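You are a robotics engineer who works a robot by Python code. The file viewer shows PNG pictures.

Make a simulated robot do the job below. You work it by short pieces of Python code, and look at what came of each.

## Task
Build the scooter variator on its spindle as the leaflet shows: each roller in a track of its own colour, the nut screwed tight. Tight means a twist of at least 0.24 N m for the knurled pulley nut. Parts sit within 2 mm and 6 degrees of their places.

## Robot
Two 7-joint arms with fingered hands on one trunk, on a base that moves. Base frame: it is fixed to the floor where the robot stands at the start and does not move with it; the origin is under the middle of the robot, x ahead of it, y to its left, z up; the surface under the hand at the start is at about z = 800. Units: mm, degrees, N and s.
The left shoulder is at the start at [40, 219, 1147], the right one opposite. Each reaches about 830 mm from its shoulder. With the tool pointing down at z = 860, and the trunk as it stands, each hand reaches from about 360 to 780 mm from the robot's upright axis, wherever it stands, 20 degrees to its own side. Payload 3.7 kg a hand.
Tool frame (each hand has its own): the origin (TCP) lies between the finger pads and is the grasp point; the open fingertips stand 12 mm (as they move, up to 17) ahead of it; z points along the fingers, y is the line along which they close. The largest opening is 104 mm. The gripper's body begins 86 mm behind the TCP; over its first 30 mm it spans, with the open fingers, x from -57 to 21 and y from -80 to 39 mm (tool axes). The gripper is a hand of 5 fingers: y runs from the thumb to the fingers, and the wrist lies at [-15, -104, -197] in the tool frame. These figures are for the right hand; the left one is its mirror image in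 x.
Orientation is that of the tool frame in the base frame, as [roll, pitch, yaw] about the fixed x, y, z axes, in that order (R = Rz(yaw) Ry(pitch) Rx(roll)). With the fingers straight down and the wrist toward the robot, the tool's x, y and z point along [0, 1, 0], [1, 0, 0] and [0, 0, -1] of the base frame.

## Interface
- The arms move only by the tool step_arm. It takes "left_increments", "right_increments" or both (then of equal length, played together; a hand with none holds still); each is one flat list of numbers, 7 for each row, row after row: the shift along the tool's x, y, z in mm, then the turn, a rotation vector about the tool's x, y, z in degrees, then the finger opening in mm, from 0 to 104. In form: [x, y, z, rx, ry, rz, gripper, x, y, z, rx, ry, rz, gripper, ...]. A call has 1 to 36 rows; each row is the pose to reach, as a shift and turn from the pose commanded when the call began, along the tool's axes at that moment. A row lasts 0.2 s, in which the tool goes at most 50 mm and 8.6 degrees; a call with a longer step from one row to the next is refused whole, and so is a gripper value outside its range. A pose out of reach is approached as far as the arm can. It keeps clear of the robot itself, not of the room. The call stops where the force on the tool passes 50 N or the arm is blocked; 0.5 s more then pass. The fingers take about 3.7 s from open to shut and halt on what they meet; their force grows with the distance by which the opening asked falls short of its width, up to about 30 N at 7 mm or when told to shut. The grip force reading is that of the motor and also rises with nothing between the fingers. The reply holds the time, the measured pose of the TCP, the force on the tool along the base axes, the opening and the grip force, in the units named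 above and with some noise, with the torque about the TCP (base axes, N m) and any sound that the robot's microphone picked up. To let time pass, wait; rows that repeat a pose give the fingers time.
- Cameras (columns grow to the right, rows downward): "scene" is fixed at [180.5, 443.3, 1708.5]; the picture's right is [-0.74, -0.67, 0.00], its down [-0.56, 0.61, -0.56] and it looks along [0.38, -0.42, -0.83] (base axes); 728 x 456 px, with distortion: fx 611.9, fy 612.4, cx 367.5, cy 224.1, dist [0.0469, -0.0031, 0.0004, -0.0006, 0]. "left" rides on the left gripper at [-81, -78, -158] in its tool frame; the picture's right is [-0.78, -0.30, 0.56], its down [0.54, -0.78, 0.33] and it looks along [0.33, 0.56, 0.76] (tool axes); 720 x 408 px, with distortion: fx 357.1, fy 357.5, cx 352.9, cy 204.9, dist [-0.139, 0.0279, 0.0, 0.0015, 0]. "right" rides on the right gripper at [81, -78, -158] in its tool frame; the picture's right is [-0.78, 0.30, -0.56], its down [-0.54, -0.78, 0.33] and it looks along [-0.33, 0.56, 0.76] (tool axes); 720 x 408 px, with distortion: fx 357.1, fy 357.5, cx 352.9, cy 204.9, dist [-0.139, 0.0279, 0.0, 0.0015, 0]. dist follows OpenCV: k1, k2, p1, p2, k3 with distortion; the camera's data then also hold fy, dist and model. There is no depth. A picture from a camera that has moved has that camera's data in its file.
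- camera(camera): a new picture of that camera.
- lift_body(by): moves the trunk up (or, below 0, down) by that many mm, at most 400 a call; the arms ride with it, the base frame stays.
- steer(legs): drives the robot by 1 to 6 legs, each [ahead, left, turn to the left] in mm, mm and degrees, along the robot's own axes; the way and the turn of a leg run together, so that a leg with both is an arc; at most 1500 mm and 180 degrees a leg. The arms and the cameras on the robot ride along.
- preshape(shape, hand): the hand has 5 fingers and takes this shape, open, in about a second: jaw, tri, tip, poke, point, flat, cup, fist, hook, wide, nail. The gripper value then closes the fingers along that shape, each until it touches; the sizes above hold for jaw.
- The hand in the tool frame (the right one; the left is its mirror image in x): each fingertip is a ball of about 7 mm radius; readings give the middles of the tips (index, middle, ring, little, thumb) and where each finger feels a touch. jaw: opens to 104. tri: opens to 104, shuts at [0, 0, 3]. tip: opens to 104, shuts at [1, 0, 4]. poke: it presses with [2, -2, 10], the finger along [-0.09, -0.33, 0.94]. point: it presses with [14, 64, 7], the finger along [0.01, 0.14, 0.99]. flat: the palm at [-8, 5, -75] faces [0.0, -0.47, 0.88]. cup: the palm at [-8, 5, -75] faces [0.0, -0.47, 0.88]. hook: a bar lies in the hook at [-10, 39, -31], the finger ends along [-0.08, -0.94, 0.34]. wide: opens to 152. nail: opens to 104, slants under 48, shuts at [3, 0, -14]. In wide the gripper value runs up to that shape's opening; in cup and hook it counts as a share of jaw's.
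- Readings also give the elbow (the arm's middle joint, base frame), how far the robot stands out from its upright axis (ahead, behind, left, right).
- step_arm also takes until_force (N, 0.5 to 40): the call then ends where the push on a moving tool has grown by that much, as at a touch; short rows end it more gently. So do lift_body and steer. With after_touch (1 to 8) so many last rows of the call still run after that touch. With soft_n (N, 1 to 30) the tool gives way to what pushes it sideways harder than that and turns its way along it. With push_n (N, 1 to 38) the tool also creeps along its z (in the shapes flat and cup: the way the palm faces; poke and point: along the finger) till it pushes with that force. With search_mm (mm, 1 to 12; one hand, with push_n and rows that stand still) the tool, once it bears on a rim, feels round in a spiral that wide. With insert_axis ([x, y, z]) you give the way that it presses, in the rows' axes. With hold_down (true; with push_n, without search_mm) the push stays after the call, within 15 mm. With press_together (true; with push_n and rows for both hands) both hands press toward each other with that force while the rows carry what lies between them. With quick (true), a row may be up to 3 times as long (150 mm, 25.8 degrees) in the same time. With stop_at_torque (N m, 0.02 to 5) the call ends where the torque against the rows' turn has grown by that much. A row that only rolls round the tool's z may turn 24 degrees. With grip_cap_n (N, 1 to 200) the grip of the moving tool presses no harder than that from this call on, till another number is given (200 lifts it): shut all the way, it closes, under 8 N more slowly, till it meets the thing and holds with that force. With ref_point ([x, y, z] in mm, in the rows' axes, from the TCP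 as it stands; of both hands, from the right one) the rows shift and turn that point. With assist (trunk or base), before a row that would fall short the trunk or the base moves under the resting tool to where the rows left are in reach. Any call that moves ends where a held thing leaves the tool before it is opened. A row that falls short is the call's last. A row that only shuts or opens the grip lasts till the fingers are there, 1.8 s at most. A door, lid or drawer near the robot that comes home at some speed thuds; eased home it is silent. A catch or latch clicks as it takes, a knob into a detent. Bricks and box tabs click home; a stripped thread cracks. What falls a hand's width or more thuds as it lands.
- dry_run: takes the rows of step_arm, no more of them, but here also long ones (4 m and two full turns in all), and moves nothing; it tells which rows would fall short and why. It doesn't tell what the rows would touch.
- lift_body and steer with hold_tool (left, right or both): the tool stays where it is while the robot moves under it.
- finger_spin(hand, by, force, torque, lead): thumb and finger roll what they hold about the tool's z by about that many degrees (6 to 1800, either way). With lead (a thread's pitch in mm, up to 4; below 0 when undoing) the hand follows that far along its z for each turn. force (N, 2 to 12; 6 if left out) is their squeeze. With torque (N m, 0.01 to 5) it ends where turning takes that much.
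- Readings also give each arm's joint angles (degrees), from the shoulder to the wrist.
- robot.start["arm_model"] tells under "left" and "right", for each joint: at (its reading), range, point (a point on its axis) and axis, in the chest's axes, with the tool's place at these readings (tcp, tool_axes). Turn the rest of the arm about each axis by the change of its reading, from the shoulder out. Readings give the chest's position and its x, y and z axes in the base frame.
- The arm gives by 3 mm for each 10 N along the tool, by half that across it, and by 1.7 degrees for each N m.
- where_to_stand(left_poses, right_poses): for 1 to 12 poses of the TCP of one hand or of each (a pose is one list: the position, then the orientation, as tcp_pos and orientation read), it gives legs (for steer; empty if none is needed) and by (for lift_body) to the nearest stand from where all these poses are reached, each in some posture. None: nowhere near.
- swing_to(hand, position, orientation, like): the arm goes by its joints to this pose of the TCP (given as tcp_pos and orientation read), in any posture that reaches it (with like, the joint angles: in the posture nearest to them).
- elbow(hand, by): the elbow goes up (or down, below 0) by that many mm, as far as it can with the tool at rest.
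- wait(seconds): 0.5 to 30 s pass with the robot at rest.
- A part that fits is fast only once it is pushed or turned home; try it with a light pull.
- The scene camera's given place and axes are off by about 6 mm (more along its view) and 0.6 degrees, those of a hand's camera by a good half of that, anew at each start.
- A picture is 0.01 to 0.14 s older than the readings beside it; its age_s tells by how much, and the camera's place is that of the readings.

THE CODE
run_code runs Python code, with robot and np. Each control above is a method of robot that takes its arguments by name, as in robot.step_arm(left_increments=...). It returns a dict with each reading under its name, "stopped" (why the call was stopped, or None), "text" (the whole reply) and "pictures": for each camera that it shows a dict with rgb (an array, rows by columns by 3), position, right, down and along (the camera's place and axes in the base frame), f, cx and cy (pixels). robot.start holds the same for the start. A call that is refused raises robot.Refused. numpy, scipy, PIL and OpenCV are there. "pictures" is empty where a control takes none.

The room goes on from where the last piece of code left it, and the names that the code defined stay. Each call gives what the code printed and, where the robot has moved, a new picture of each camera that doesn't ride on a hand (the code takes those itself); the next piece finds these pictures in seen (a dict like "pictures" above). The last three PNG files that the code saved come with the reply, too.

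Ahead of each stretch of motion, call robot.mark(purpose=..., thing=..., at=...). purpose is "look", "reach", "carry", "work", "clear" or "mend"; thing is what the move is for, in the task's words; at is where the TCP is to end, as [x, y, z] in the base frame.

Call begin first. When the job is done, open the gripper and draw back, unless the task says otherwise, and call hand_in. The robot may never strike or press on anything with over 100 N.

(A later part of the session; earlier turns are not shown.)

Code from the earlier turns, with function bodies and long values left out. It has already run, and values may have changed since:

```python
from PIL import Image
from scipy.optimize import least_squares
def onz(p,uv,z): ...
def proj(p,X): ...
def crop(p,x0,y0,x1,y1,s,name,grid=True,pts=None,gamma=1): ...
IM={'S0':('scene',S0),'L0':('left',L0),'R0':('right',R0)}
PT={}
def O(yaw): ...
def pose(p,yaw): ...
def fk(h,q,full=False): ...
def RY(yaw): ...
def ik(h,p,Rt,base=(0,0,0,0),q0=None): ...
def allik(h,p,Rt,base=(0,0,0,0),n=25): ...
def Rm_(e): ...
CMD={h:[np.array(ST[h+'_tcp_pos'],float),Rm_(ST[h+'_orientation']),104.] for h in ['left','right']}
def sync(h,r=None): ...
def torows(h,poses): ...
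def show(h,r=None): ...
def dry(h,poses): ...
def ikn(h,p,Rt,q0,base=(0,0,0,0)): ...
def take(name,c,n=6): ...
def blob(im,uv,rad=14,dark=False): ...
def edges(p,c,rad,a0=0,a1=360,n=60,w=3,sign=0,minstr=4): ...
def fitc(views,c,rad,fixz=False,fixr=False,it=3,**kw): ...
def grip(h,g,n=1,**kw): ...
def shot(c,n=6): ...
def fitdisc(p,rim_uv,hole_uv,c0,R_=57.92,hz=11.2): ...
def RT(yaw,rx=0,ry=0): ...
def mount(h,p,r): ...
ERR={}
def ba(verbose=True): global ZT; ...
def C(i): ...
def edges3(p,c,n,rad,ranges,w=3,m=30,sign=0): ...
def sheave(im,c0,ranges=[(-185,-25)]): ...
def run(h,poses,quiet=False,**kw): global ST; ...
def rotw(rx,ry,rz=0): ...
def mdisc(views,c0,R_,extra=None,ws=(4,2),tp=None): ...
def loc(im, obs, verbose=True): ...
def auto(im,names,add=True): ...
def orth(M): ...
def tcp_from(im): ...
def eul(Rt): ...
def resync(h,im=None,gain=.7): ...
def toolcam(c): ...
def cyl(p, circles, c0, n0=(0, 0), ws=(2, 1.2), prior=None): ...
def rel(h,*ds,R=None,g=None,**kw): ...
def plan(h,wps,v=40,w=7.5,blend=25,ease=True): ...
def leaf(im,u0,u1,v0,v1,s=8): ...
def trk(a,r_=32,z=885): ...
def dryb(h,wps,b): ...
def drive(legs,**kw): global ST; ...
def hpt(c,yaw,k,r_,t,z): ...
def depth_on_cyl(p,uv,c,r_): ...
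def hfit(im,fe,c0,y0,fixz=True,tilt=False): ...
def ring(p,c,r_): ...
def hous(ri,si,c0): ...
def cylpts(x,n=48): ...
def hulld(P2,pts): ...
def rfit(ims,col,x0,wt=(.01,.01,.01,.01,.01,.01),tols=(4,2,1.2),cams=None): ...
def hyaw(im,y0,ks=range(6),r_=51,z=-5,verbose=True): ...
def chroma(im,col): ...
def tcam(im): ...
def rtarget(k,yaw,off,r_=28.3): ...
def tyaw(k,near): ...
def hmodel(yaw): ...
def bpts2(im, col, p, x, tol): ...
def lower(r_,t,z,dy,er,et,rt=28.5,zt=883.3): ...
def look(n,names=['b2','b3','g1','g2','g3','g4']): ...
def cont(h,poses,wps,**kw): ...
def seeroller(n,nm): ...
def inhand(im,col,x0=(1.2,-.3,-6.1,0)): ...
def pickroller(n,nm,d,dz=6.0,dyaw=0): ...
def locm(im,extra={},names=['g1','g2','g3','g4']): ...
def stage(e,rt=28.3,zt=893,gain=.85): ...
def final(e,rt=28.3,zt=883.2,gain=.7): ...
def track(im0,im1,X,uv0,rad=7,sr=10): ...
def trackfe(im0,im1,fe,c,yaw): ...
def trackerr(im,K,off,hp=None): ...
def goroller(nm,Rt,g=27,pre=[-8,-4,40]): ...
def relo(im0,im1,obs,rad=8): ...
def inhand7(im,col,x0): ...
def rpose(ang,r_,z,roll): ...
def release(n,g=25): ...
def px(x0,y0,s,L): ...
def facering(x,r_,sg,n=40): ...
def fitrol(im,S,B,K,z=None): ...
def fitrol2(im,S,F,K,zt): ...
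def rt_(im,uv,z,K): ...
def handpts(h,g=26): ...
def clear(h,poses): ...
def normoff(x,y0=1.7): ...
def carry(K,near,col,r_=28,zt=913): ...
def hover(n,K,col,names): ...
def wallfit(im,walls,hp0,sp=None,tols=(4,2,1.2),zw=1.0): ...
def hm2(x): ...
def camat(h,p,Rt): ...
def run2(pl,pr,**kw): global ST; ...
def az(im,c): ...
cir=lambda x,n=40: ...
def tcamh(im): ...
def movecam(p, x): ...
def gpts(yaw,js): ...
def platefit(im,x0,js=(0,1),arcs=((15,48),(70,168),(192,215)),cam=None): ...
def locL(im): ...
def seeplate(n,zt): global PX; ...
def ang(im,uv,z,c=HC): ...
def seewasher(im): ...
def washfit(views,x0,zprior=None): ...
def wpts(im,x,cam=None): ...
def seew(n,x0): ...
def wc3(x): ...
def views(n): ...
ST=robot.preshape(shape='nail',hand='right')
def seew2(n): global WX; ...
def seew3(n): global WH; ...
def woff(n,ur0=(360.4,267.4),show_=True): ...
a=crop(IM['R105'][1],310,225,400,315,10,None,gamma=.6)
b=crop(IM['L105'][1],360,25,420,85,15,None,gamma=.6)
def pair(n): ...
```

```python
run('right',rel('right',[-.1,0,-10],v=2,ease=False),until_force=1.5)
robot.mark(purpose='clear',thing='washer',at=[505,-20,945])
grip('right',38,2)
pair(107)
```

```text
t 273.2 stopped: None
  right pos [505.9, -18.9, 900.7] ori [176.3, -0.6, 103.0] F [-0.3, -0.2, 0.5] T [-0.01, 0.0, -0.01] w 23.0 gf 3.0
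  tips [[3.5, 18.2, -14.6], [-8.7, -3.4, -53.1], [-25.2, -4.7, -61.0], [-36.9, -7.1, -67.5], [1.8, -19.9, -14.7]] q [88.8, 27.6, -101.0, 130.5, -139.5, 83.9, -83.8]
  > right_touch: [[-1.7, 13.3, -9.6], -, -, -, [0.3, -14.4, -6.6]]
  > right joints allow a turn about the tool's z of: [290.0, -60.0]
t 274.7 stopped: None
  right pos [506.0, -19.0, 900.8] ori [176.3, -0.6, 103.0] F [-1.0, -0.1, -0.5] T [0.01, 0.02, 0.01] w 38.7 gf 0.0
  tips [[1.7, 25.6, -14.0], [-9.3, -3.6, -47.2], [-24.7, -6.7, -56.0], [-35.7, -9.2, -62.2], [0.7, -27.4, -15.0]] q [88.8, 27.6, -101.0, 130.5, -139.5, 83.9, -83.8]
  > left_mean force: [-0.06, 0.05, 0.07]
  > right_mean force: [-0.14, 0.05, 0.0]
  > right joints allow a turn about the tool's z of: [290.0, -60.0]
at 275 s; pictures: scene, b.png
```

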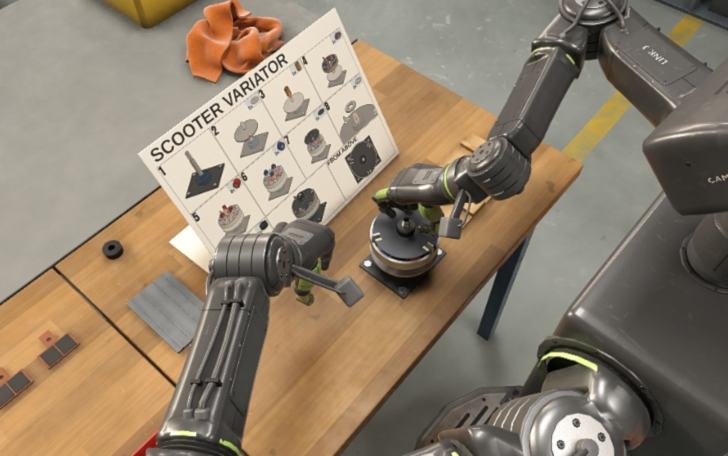

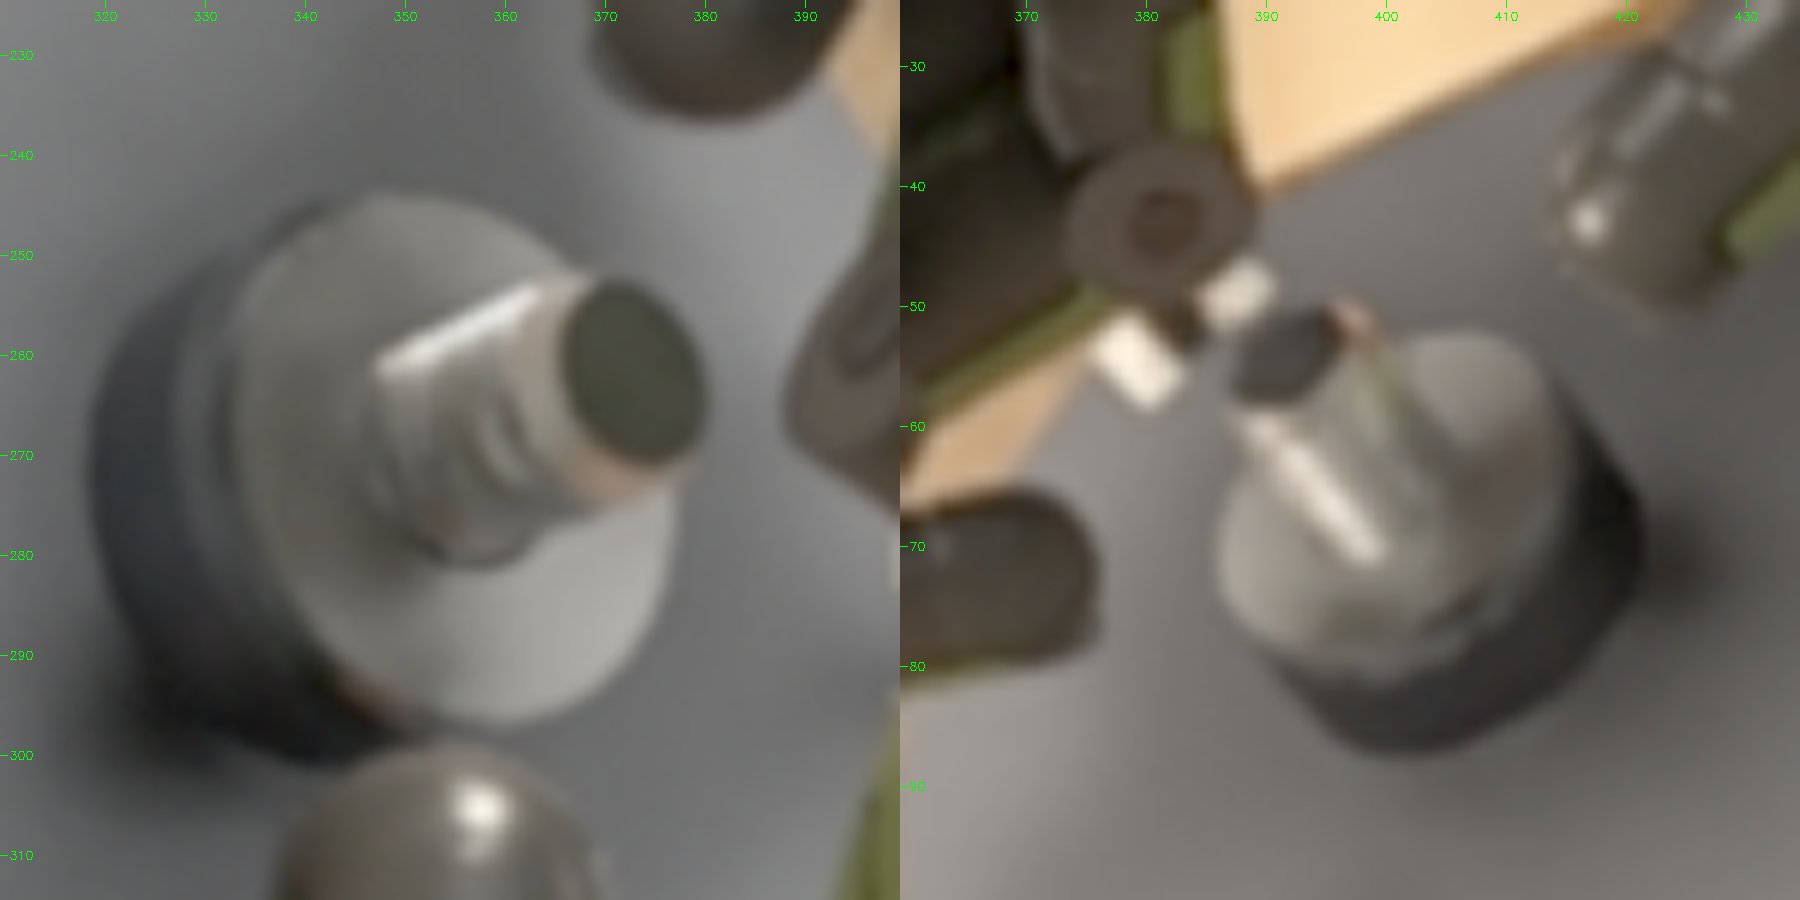

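```python
take('S107','scene');crop(IM['S107'][1],380,130,728,456,3,'a.png',gamma=.6);crop(IM['L107'][1],480,0,720,408,2.5,'b.png',gamma=.7)
a=crop(IM['L57'][1],310,32,365,87,16,None,gamma=.5);b=crop(IM['L66'][1],281,90,336,145,16,None,gamma=.5);Image.fromarray(np.hstack([a,b])).save('c.png')
print(robot.where_to_stand(left_poses=[[893,307,813,180,0,52],[893,307,860,180,0,52]]))
```

```text
{'stopped': None, 'text': 'legs: [[225.0, 0.0, 0.0]]\nby: 0.0', 'legs': [[225.0, 0.0, 0.0]], 'by': 0.0, 'pictures': {}}
at 275 s; pictures: scene, a.png, b.png, c.png
```

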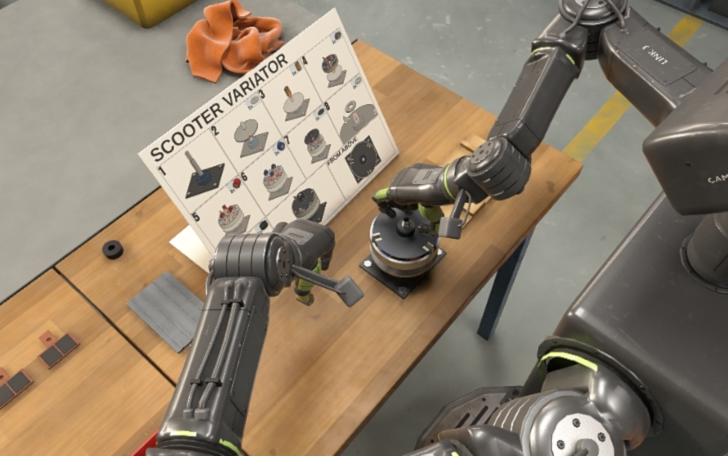

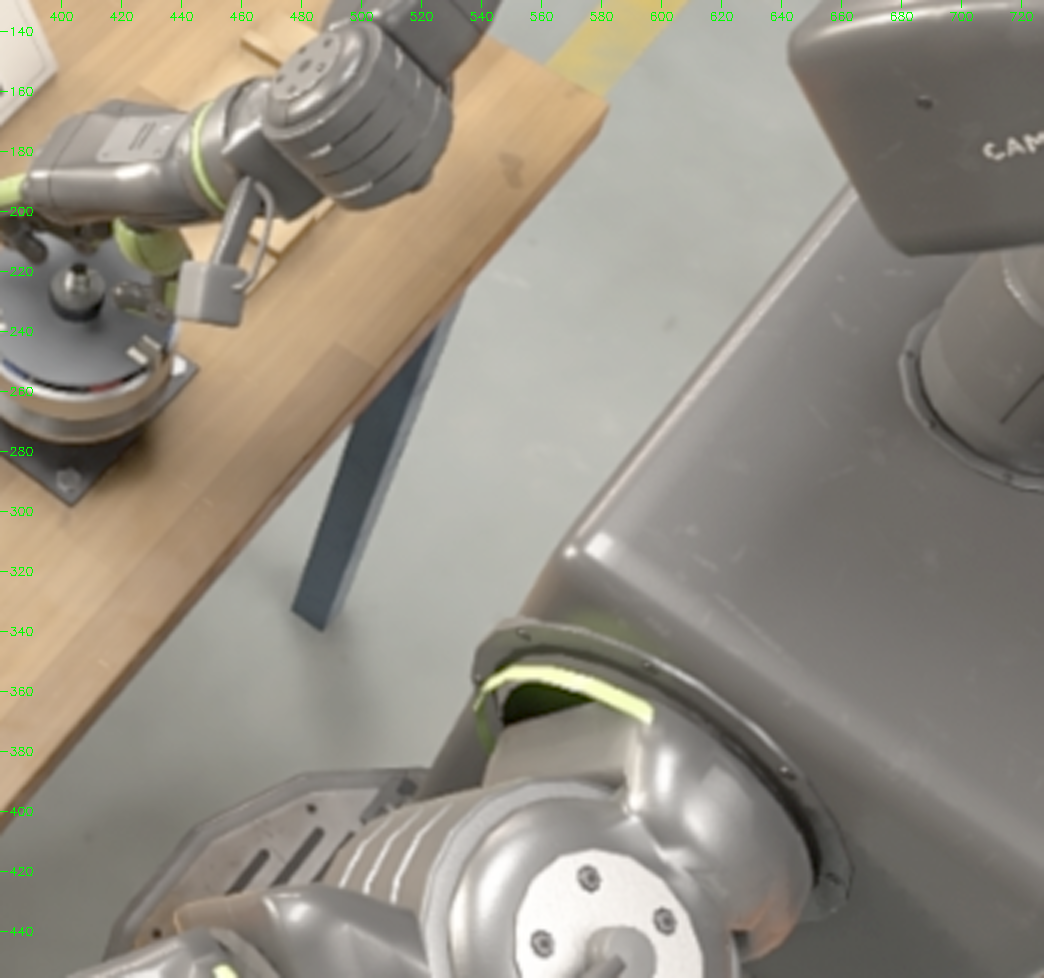

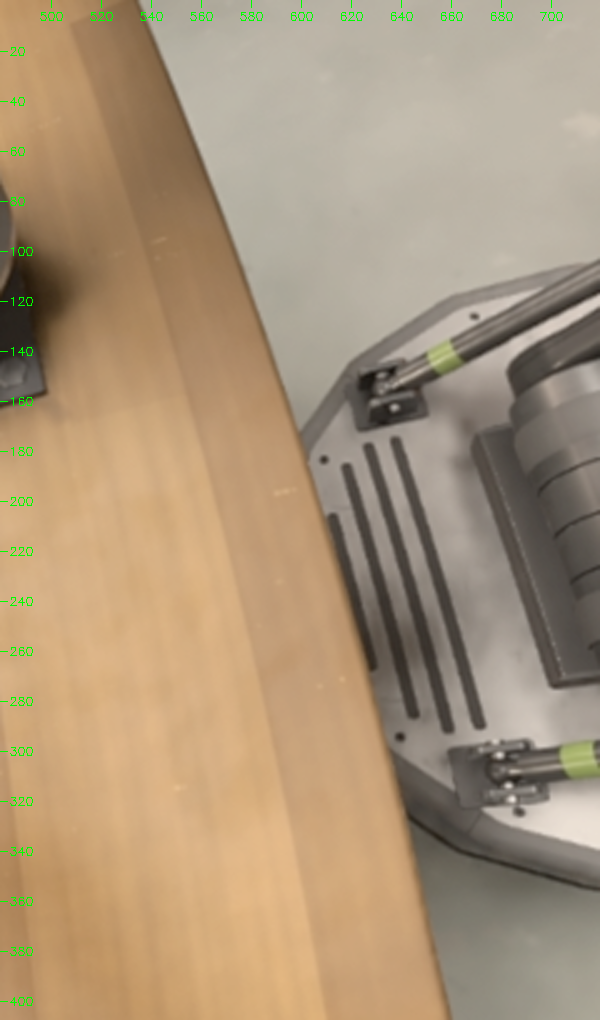

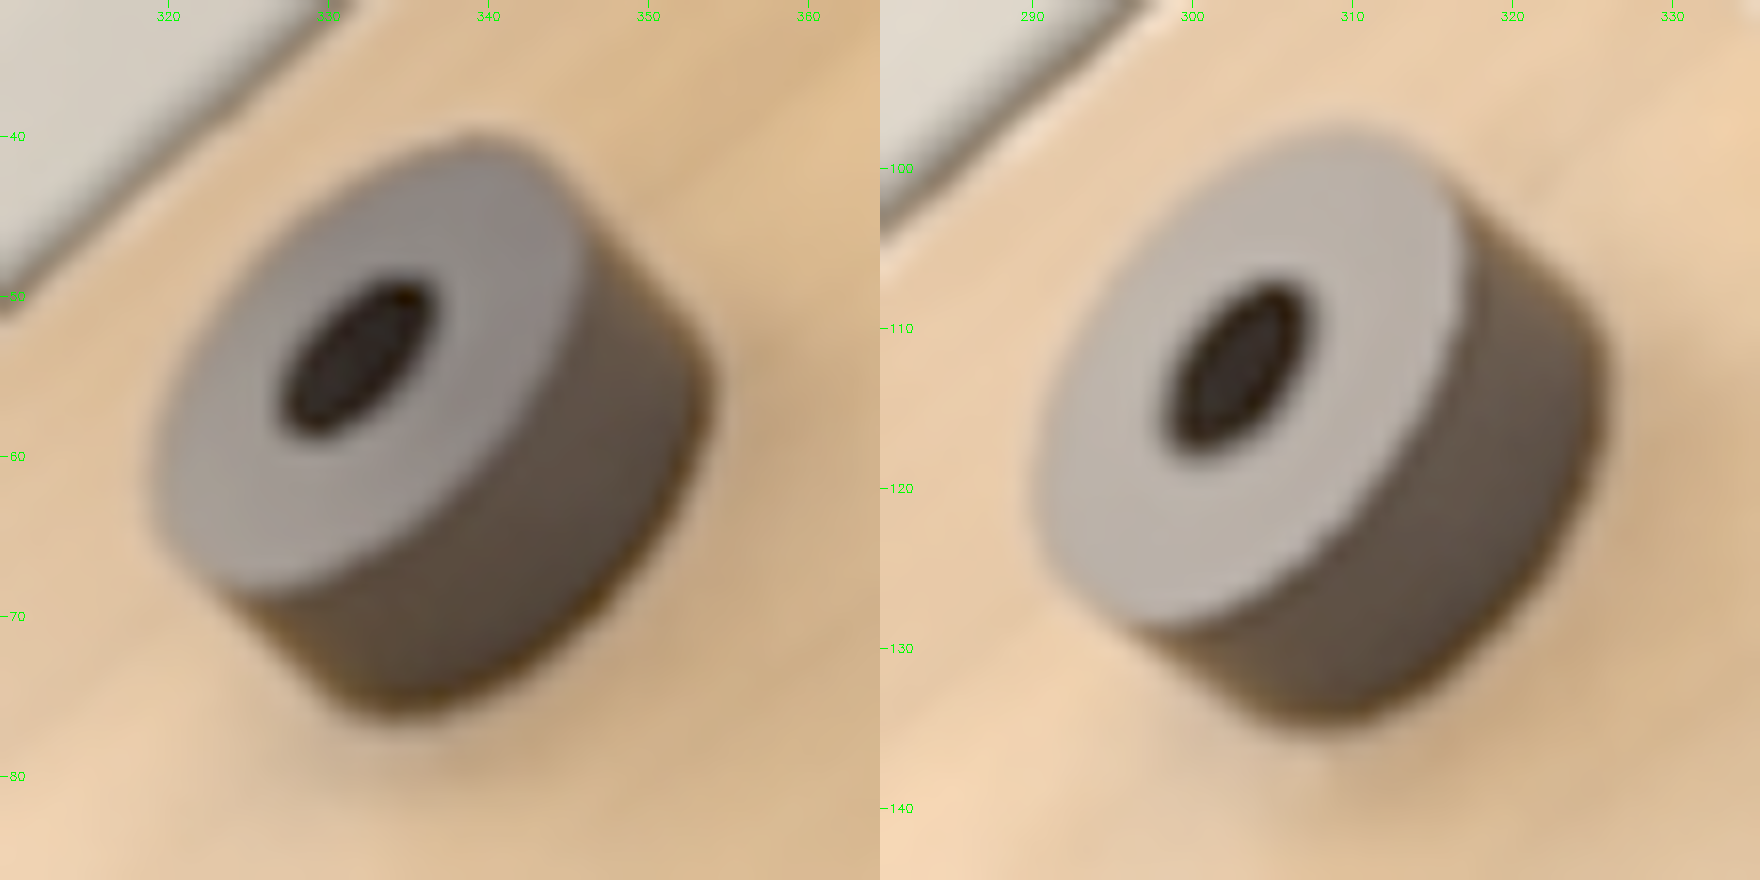

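```python
S=C('S107');print('leg',onz(S,px(380,130,3,[(293,610),(322,630)]),0),'base',[onz(S,px(380,130,3,[(190,835),(305,772),(110,930)]),z) for z in(200,300)],'edge',onz(S,px(380,130,3,[(607,105),(10,805)]),800),'chest',[onz(S,px(380,130,3,[(570,550)]),z) for z in(1200,1250)])
V=['L57','L66'];xn,_=fitc([(C(i),0,360) for i in V+['S107']],[893,307,815],6,w=3,sign=1)
xo,_=fitc([(C(i),az(i,xn[:3])-60,az(i,xn[:3])+60) for i in V],xn[:3],15,fixz=True,w=2,sign=-1)
xo,_=fitc([(C(i),0,360) for i in V],xn[:3],15.5,fixz=True,w=2)
for i in V:
    e_=edges(C(i),xn[:3]-[0,0,16],xo[3],az(i,xn[:3])-40,az(i,xn[:3])+40,w=5,sign=1);zz=np.arange(790,815,.1);print(i,zz[np.argmin([abs(np.median(np.linalg.norm(onz(C(i),e_,z)[:,:2]-xo[:2],axis=1)-xo[3])) for z in zz])])
B0=np.array([108.7,-.5,0])
def dryb2(h,wps,a,l,t):
    Rz=rotw(0,0,-t);ps=[(Rz@(np.array(p,float)-B0-[a,l,0])+B0,Rz@(RY(y) if np.isscalar(y) else y),50) for p,y in wps]
    return robot.dry_run(**{h+'_increments':torows(h,ps)})['text'].split('\n')[0][:150]
for b in [(100,0,0),(125,0,0),(150,0,0),(60,80,-12),(60,100,-20),(40,100,-25),(80,100,-15)]:
    print(b,dryb2('left',[([700,330,900],52),([893,307,860],52),([893,307,812],52)],*b))
```

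```text
leg [[ 459.2 -368.2    0. ]
 [ 424.9 -370.     0. ]] base [array([[ 371. ,  -53.5,  200. ],
       [ 331.7, -160.5,  200. ],
       [ 372. ,   49.8,  200. ]]), array([[ 358. ,  -20.9,  300. ],
       [ 321.3, -120.8,  300. ],
       [ 359. ,   75.6,  300. ]])] edge [[ 385.2 -412.7  800. ]
 [ 370.   190.8  800. ]] chest [array([ 209.1,  125. , 1200. ]), array([ 205.8,  155.8, 1250. ])]
circle [891.31, 307.59, 815.53, 5.62] mad 0.19 [60, 60, 60]
circle [889.84, 307.61, 815.53, 15.36] mad 0.26 [60, 60]
circle [890.28, 307.59, 815.53, 15.73] mad 0.34 [60, 60]
L57 801.7000000000027
L66 802.6000000000029
(100, 0, 0) every row is in reach
(125, 0, 0) every row is in reach
(150, 0, 0) every row is in reach
(60, 80, -12) every row is in reach
(60, 100, -20) every row is in reach
(40, 100, -25) every row is in reach
(80, 100, -15) every row is in reach
at 275 s; pictures: scene
```

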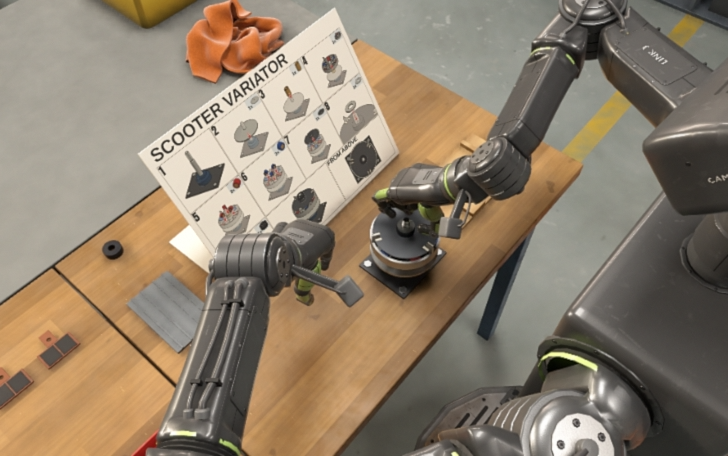

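```python
for b in [(70,0,0),(85,0,0),(60,30,-8),(50,40,-10)]:
    print(b,dryb2('left',[([700,330,900],52),([891,307,860],52),([891,307,813],52)],*b))
for b in [(105,0,0),(70,50,-12)]:
  for y in (60,30): print(b,y,dryb2('left',[([505,-17,950],y),([505,-17,915],y),([505,-17,915],-40),([505,-17,915],-130)],*b))
for p,y in [((500,-190,960),105),((480,-200,980),110),((470,-200,960),120),((450,-200,980),120),((520,-220,1000),120)]:
    for dx in (0,105):
        pp=np.array(p)+[dx,0,0];q=camat('right',pp,RY(y));print(p,y,dx,q['position'].round(),proj(q,PT['sp_top']).round(),clear('right',[(pp,RY(y),30)]*2)[1])
    print(dryb2('right',[([505,-20,945],103),(p,y)],0,0,0))
print(robot.start['arm_model']['left'])
```

```text
(70, 0, 0) left hand would fall short: row 2, 3 (row 2: the arm is stretched; short by 15.0 mm and 0.0 degrees; no clear posture reaches the last pose from here;
(85, 0, 0) left hand would fall short: row 3 (row 3: the arm is stretched; short by 35.0 mm and 0.0 degrees; the last pose is in reach with the trunk moved by -5
(60, 30, -8) every row is in reach
(50, 40, -10) every row is in reach
(105, 0, 0) 60 left hand would fall short: row 1, 4 (row 1: the arm would meet the other arm; short by 20.0 mm and 3.0 degrees; the last pose is in reach with the tr
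(105, 0, 0) 30 left hand would fall short: row 1, 4 (row 1: the arm would meet the other arm; short by 27.0 mm and 1.0 degrees; the last pose is in reach with the tr
(70, 50, -12) 60 every row is in reach
(70, 50, -12) 30 every row is in reach
(500, -190, 960) 105 0 [ 403. -132. 1118.] [120.  70.] (194, 1)
(500, -190, 960) 105 105 [ 508. -132. 1118.] [-81. 170.] (104, 1)
every row is in reach
(480, -200, 980) 110 0 [ 379. -150. 1138.] [156.  60.] (223, 1)
(480, -200, 980) 110 105 [ 484. -150. 1138.] [ -8. 126.] (132, 1)
every row is in reach
(470, -200, 960) 120 0 [ 362. -169. 1118.] [218.  34.] (223, 1)
(470, -200, 960) 120 105 [ 467. -169. 1118.] [56. 61.] (133, 1)
every row is in reach
(450, -200, 980) 120 0 [ 342. -169. 1138.] [233.  48.] (251, 1)
(450, -200, 980) 120 105 [ 447. -169. 1138.] [93. 75.] (160, 1)
right hand would fall short: row 2 (row 2: joint 4 at its end (1 is at the shoulder); short by 61.0 mm and 5.0 degrees; the last pose is in reach with
(520, -220, 1000) 120 0 [ 412. -189. 1158.] [131.  60.] (201, 1)
(520, -220, 1000) 120 105 [ 517. -189. 1158.] [-44.  96.] (111, 1)
every row is in reach
{'at': [-1.13, 119.02, 36.55, 122.6, 106.53, -73.81, 48.18], 'range': [[-66.0, 170.0], [-23.0, 147.0], [-147.0, 147.0], [2.0, 144.0], [-164.0, 164.0], [-115.0, 115.0], [-172.0, 172.0]], 'point': [[38.1, 149.5, 0.8], [38.1, 218.0, 0.9], [39.0, 301.2, 47.1], [57.2, 489.5, 165.1], [129.8, 434.1, 194.1], [265.2, 291.8, 226.9], [298.4, 291.9, 183.0]], 'axis': [[0.0, -1.0, -0.001], [0.9998, 0.0, -0.0182], [-0.0088, -0.874, -0.4859], [0.5826, 0.3905, -0.7128], [-0.6799, 0.7146, -0.1643], [-0.5926, -0.6675, -0.4509], [-0.6044, -0.0016, 0.7967]], 'slides': [False, False, False, False, False, False, False], 'tcp': [370.3, 277.2, 29.9], 'tool_axes': [[-0.0017, 1.0, 0.0008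], [1.0, 0.0017, 0.0032], [0.0032, 0.0008, -1.0]]}
at 275 s; pictures: scene
```

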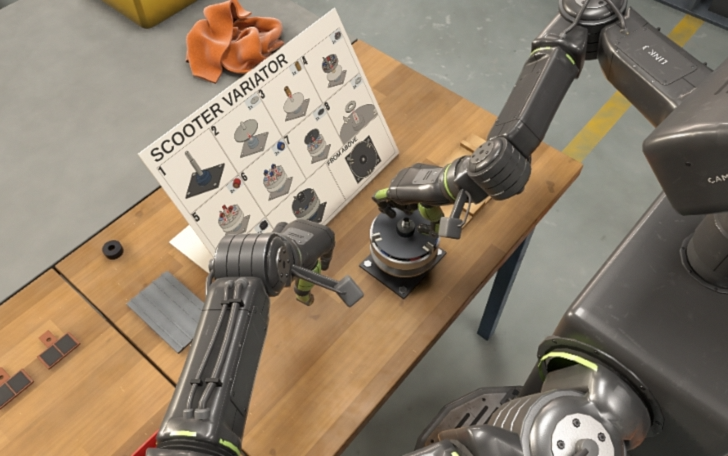

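```python
p=CMD['right'][0]
pr=plan('right',[(np.r_[p[:2],942],None,None),([480,-200,960],118,None)],v=34,blend=20)
pl=plan('left',[([500,360,935],57,None)],v=26)
robot.mark(purpose='clear',thing='washer',at=[480,-200,960])
if run2(pl,pr) and not ST['stopped']:
    take('S108','scene');take('R108','right')
    robot.mark(purpose='reach',thing='knurled pulley nut',at=[891,307,814])
    drive([[66,57,-12]]);take('R109','right');take('L109','left');resync('left','L109');resync('right','R109')
    a=crop(IM['S108'][1],358,182,453,277,9,None,gamma=.7);Image.fromarray(a).save('a.png');crop(IM['R109'][1],0,0,720,408,1.6,'b.png');crop(IM['L109'][1],0,0,720,408,1.6,'c.png')
```

```text
leaflet (154, 1)
t 277.9 stopped: None
  left pos [501.6, 361.5, 937.8] ori [-179.9, -0.1, 57.0] F [0.3, 0.7, 0.2] T [-0.04, 0.03, -0.01] w 42.8 gf 0.1
  tips [[-0.4, 28.3, 4.3], [9.6, -3.4, -47.4], [24.8, -7.1, -55.5], [36.3, -8.5, -62.6], [-0.3, -28.9, 2.9]] q [105.4, 94.6, -106.6, 119.7, 94.0, -52.9, -9.7]
  > left joints allow a turn about the tool's z of: [180.0, -150.0]
  > right joints allow a turn about the tool's z of: [10.0, -20.0]
t 277.9 stopped: None
  right pos [478.9, -200.3, 959.5] ori [179.9, -0.2, 118.0] F [-0.3, 0.4, 0.6] T [0.0, 0.0, 0.01] w 38.6 gf 0.0
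  tips [[1.7, 25.6, -14.0], [-9.3, -3.6, -47.2], [-24.4, -7.3, -55.3], [-36.5, -7.7, -61.5], [0.7, -27.4, -15.0]] q [98.0, 75.4, -95.9, 140.4, -111.8, 60.6, -136.5]
  > left joints allow a turn about the tool's z of: [180.0, -150.0]
  > right joints allow a turn about the tool's z of: [10.0, -20.0]
base [108.6  -0.5  -0. ] [183.6  48.3 -11.7] None
left [640.  321.9 935. ] [639.9, 322.4, 937.1] [180.    0.   45.3] [179.9, -0.3, 45.2]
right [ 506.8 -222.4  960. ] [503.6, -222.4, 959.1] [180.    0.  106.3] [179.9, -0.2, 106.1]
resync [640.  321.9 935. ] -> [640.1 322.6 937.2]
resync [ 506.8 -222.4  960. ] -> [ 503.2 -221.8  959.7]
at 280 s; pictures: scene, a.png, b.png, c.png
```

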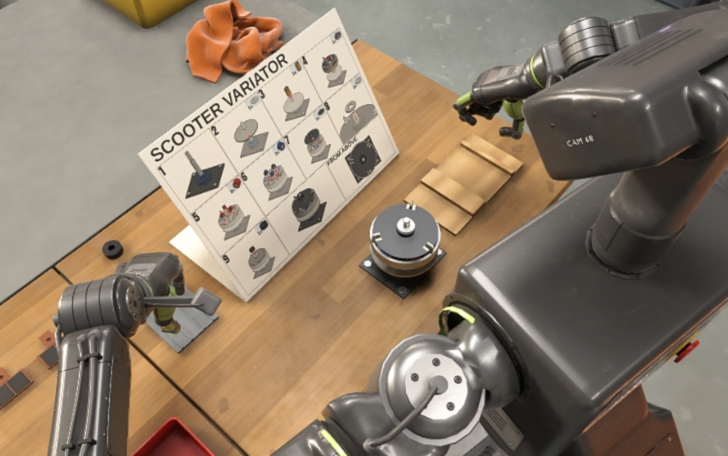

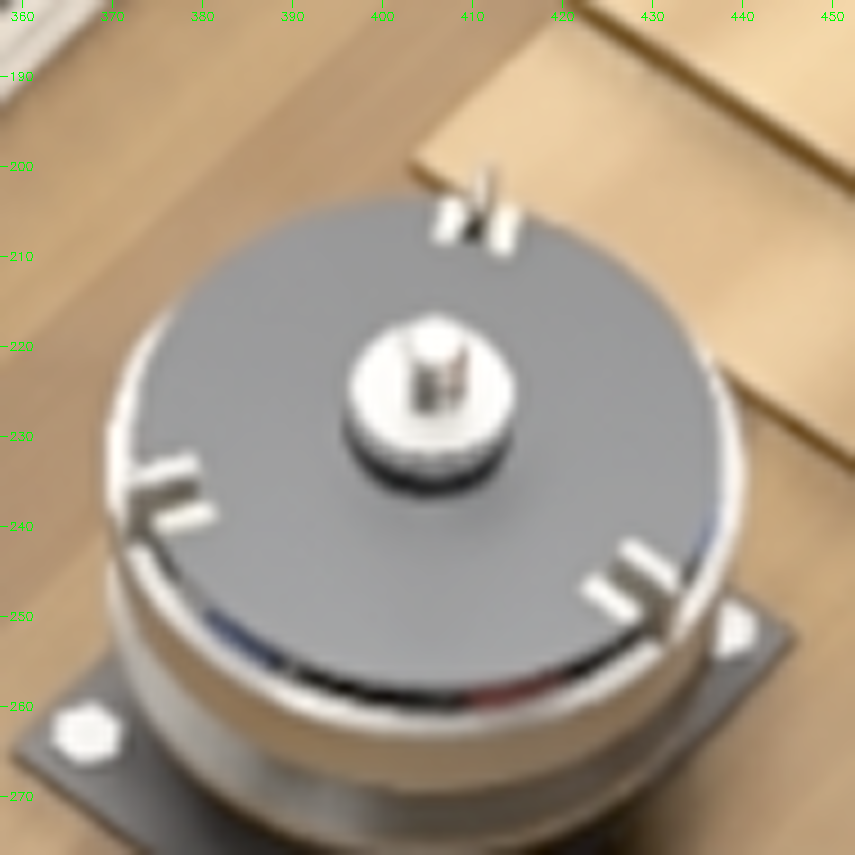

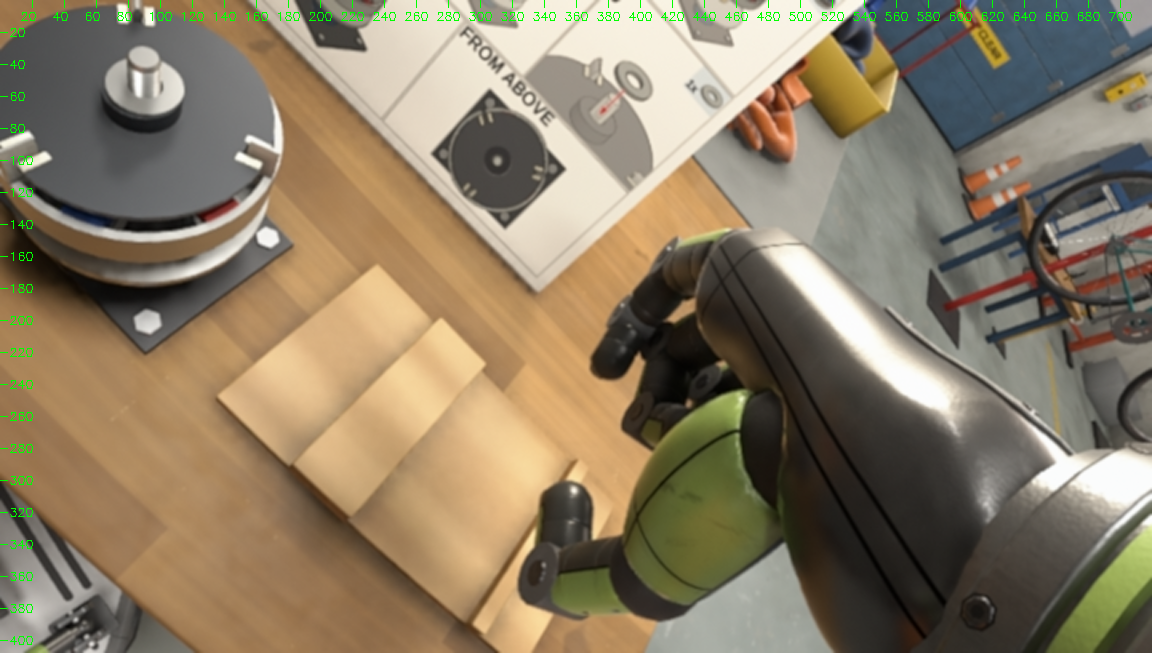

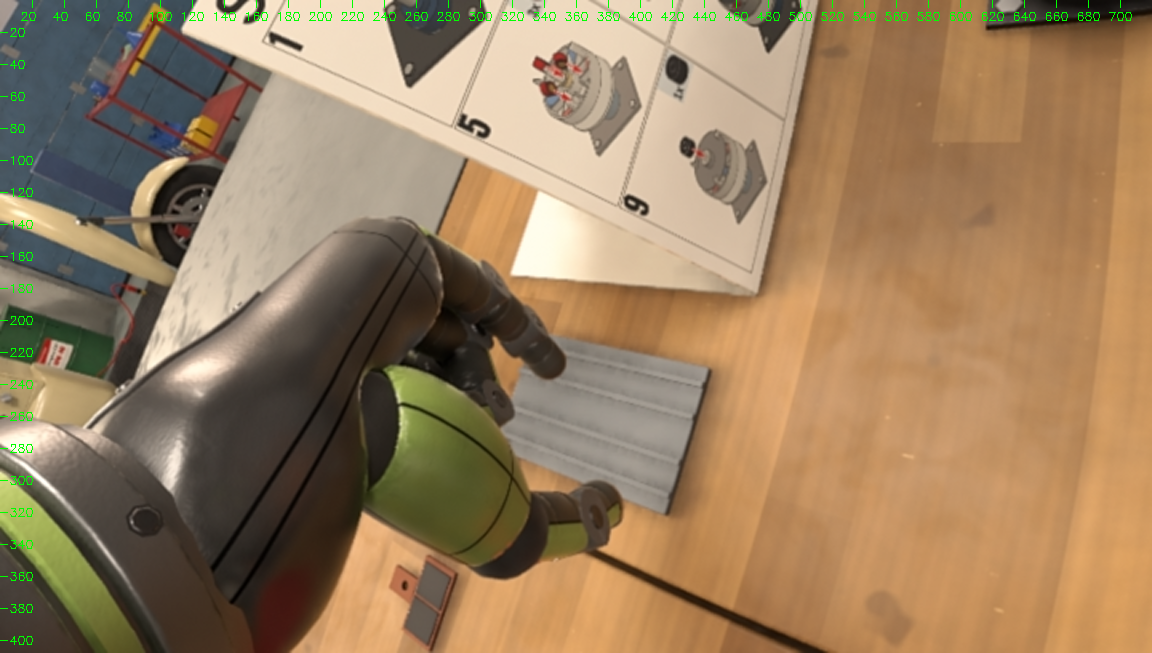

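```python
Rt=RY(50);tg=np.array([891.3,307.6,838])-1.5*Rt[:,1]
ps=plan('left',[([780,345,905],48,45),(tg+[-12,8,30],50,45),(tg,50,45)],v=34,blend=20)
t=robot.dry_run(left_increments=torows('left',ps))['text'];cl=clear('left',ps);print(t,cl)
def seenut(n,c):
    im='L%d'%n;take(im,'left');c=onz(C(im),blob(im,proj(C(im),c),15,True),815.5) if n<111 else c
    xh,_=fitc([(C(im),0,360)],c,5.7,fixz=True,w=2.5,sign=1);a=az(im,c)
    xo,_=fitc([(C(im),a+100,a+260)],xh[:3],15.6,fixz=True,w=2,sign=1)
    e_=edges(C(im),xh[:3]-[0,0,15],15.6,a-30,a+50,w=4,sign=1);zz=np.arange(790,815,.1);print('bottom',zz[np.argmin([abs(np.median(np.linalg.norm(onz(C(im),e_,z)[:,:2]-xh[:2],axis=1)-15.6)) for z in zz])])
    pt,Rt=tcp_from(im);print(pt,CMD['left'][0],Rt.T@(xh[:3]-pt));crop(IM[im][1],305,205,435,335,7,'a.png',gamma=.5,pts=proj(C(im),np.r_[cir(xh),cir(xo)]));return xh[:3],Rt.T@(xh[:3]-pt)
if 'every row' in t and min(cl)[0]>22:
    run('left',ps);NC,dn=seenut(110,np.array([891.3,307.6,815.5]))
```

```text
every row is in reach
left fingertips at the last pose, as now bent (base frame): [[912.0, 291.0, 835.0], [893.0, 318.0, 886.0], [901.0, 333.0, 894.0], [907.0, 342.0, 901.0], [868.0, 328.0, 836.0]] [(80, 1), (71, 2), (67, 2), (68, 2), (77, 2), (85, 3), (94, 3), (73, 13), (56, 13), (51, 14), (48, 14), (47, 14)]
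t 283.0 stopped: None
  left pos [888.8, 308.2, 839.6] ori [180.0, 0.0, 50.0] F [-0.4, 0.5, -0.2] T [0.0, 0.02, -0.04] w 44.6 gf 0.1
  tips [[0.5, 29.1, 4.0], [9.6, -3.4, -47.4], [24.8, -7.1, -55.5], [36.3, -8.5, -62.6], [-0.2, -29.9, 3.1]] q [83.5, 47.4, -102.7, 47.8, 123.4, -43.2, -42.0]
  > left joints allow a turn about the tool's z of: [20.0, -20.0]
circle [890.37, 307.27, 815.5, 6.03] mad 0.04 [60]
circle [890.36, 307.24, 815.5, 15.6] mad 0.06 [60]
bottom 801.8000000000027
[888.7 309.3 838.9] [890.2 308.6 838. ] [-0.5  2.6 23.4]
at 283 s; pictures: scene, a.png
```

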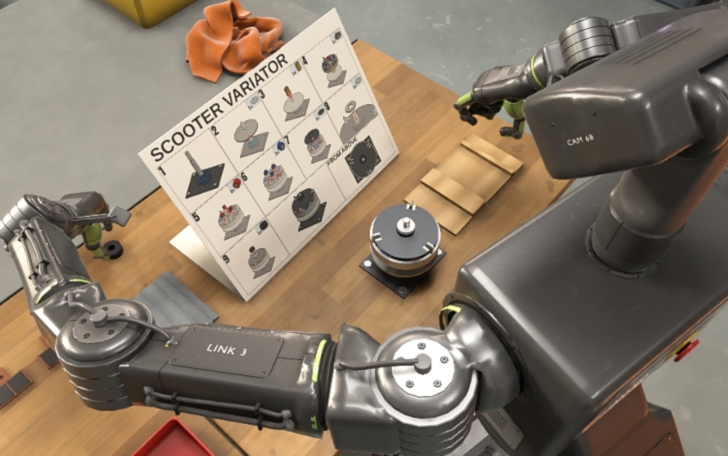

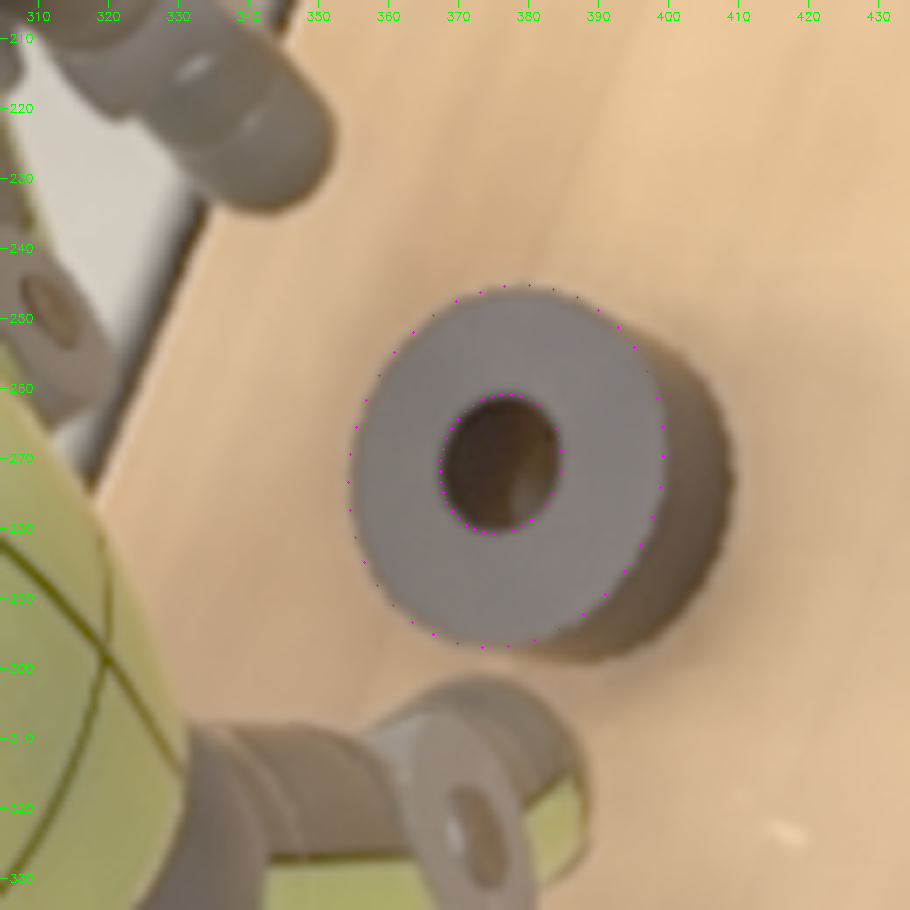

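```python
p=CMD['left'][0].copy();Rt=CMD['left'][1];d=Rt@[.2,.9,0]
run('left',[(p+d+[0,0,-z],Rt,45) for z in(5,10,15,19,22,23.5,24.7)],until_force=2)
NC,dn=seenut(111,NC)
```

```text
t 284.8 stopped: None
  left pos [891.2, 308.1, 814.2] ori [180.0, 0.0, 50.0] F [1.2, -0.1, -0.3] T [-0.01, 0.03, 0.01] w 44.6 gf 0.1
  tips [[0.5, 29.1, 4.0], [9.6, -3.4, -47.4], [24.8, -7.1, -55.5], [36.3, -8.5, -62.6], [-0.2, -29.9, 3.1]] q [79.6, 45.5, -100.5, 44.1, 124.6, -42.3, -45.3]
  > left joints allow a turn about the tool's z of: [10.0, -10.0]
circle [890.75, 305.54, 815.5, 6.05] mad 0.04 [60]
circle [890.72, 305.53, 815.5, 15.61] mad 0.07 [60]
bottom 802.1000000000028
[891.1 308.2 813.6] [891.  308.1 813.3] [-2.2  1.4 -1.9]
at 285 s; pictures: scene, a.png
```

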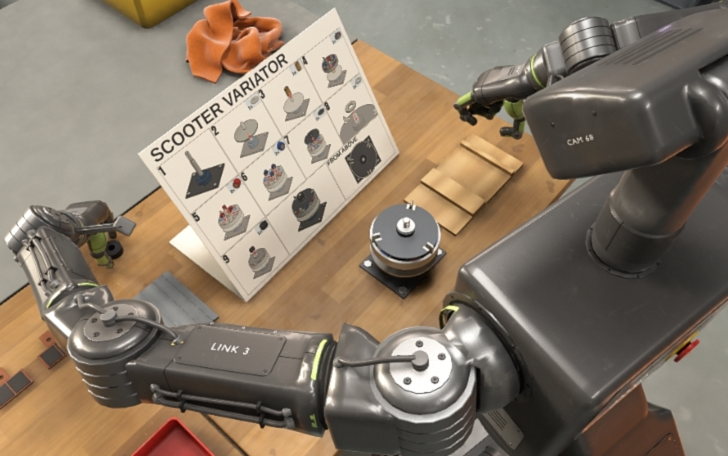

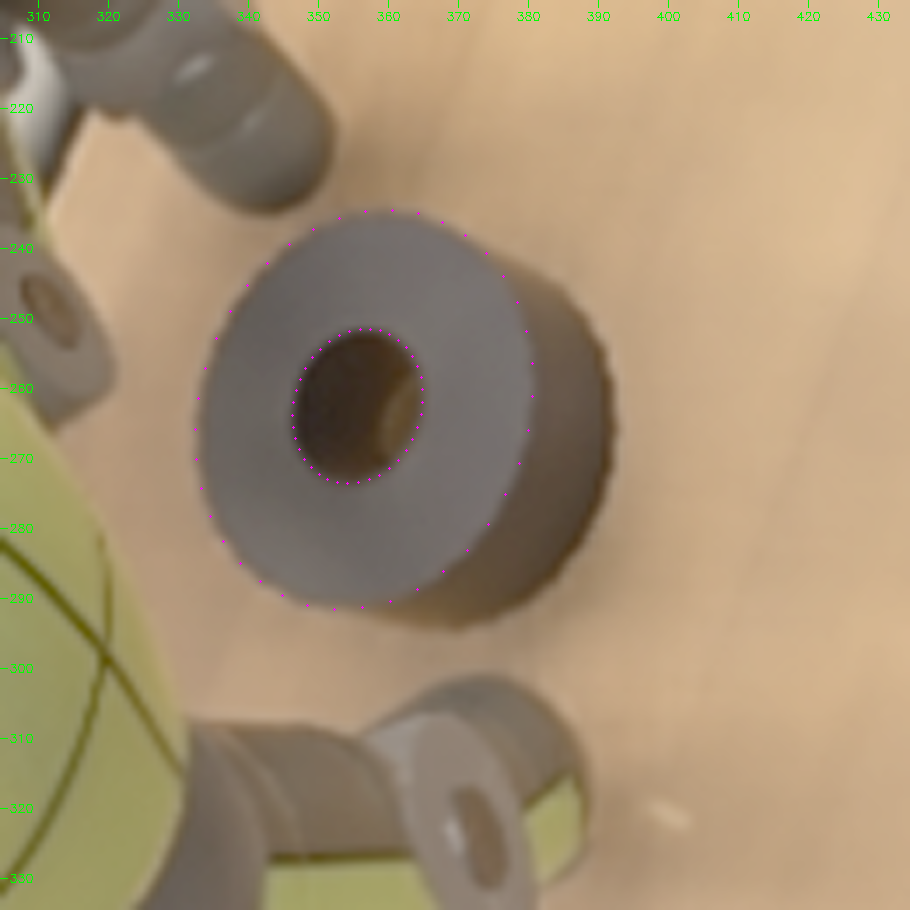

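```python
p=CMD['left'][0].copy();Rt=CMD['left'][1];q=p+Rt@[-.5,.7,0]
run('left',[(q,Rt,45)]+[(q,Rt,0)]*2,grip_cap_n=12)
def nuthand(im,x0):
    p=tcamh(im);x=np.array(x0,float)
    for w in (3,1.8,1.0):
        q=movecam(p,x);E=[(r_,z,edges(q,[0,0,z],r_,a,b,n=int((b-a)/6),w=w,sign=sg)) for r_,z,a,b,sg in[(6.1,0,0,360,1),(15.8,0,-125,-60,-1),(15.8,0,45,130,0),(15.8,-13.7,-120,-60,0)]]
        f=lambda x:np.concatenate([np.linalg.norm(onz(movecam(p,x),e_,z).reshape(-1,3)[:,:2],axis=1)-r_ for r_,z,e_ in E if len(e_)]+[[(x[2]-x0[2])*.3]])
        so=least_squares(f,x,loss='cauchy',f_scale=.2);x=so.x
    print('nut in hand (y,x,up,tilts)',np.round(x,2).tolist(),'mad %.2f'%np.median(abs(so.fun)),[len(e[2]) for e in E])
    return x,proj(movecam(p,x),np.r_[cir([0,0,0,6.1],20),cir([0,0,0,15.8]),cir([0,0,-13.7,15.8])])
take('L112','left');NH,pp=nuthand('L112',[1.7,-.5,-.5,0,0]);crop(IM['L112'][1],295,205,425,335,7,'a.png',gamma=.5,pts=pp)
```

```text
t 286.8 stopped: None
  left pos [891.3, 308.2, 814.0] ori [180.0, 0.0, 50.0] F [-0.4, 0.5, 0.6] T [-0.02, 0.03, -0.01] w 27.3 gf 11.8
  tips [[-1.6, 18.6, 4.0], [9.1, -4.5, -55.2], [24.7, -6.7, -61.7], [36.1, -7.9, -67.7], [-0.1, -21.3, 3.5]] q [79.6, 45.3, -100.4, 43.8, 124.6, -42.4, -45.3]
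  > left_mean force: [0.0, 0.27, -0.05]
  > left_touch: [[-0.9, 14.6, 4.0], -, -, -, [0.0, -16.4, 3.2]]
  > right_mean force: [-0.06, 0.09, 0.18]
  > left joints allow a turn about the tool's z of: [10.0, -10.0]
nut in hand (y,x,up,tilts) [1.02, -0.87, -0.53, 0.17, -0.68] mad 0.05 [60, 7, 14, 10]
at 287 s; pictures: scene, a.png
```

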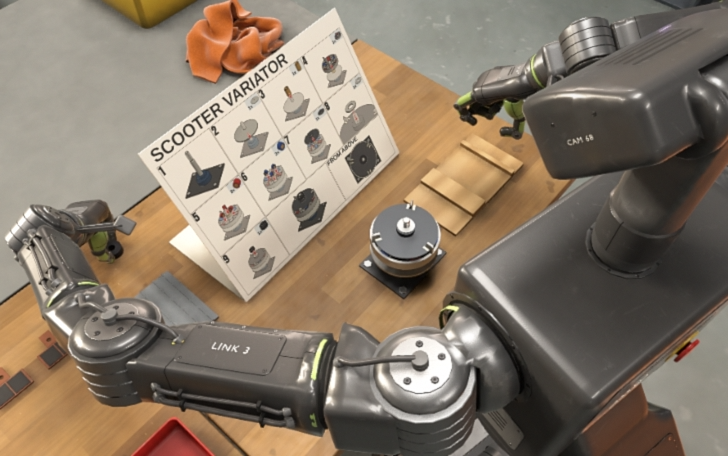

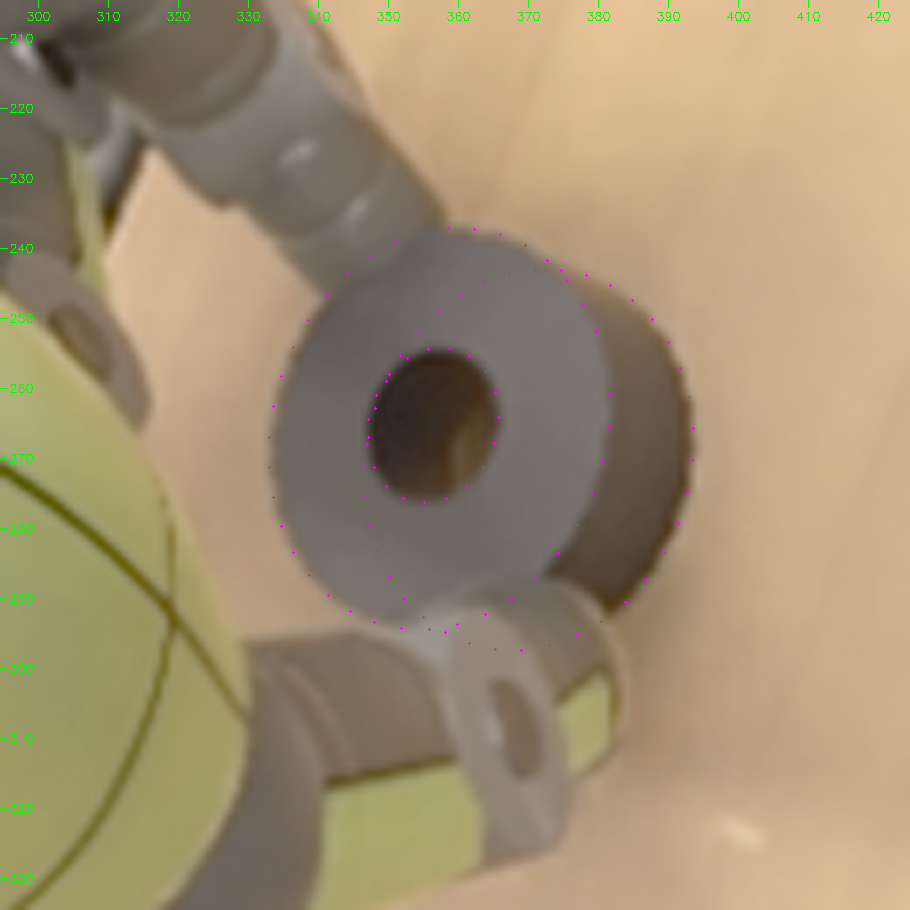

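```python
p=CMD['left'][0].copy();Rt=RY(45);tg=np.array([505,-16.6,940])-Rt@[NH[1],NH[0],0]
ps=plan('left',[(p+[-5,3,38],None,None),([770,345,900],None,None),([610,290,935],None,None),([530,100,955],46,None),(tg+[0,0,14],45,None),(tg,45,None)],v=38,blend=22)
t=robot.dry_run(left_increments=torows('left',ps))['text'];cl=clear('left',ps);print(t[:200],min(cl))
if 'every row' in t and min(cl)[0]>22:
    robot.mark(purpose='carry',thing='knurled pulley nut',at=[505,-16,933]);run('left',ps)
    take('L113','left');take('R113','right');NH,pp=nuthand('L113',NH)
    crop(IM['L113'][1],280,170,490,380,4.5,'a.png',gamma=.6,pts=pp);crop(IM['R113'][1],30,0,160,110,8,'b.png',gamma=.6)
```

```text
left hand would fall short: row 14, 15, 16, 17, 18, 19, 20 (row 14: joint 4 at its end (1 is at the shoulder); short by 25.0 mm and 0.0 degrees; another posture of the arm reaches the last pose; with  (48, 14)
at 287 s; pictures: scene
```

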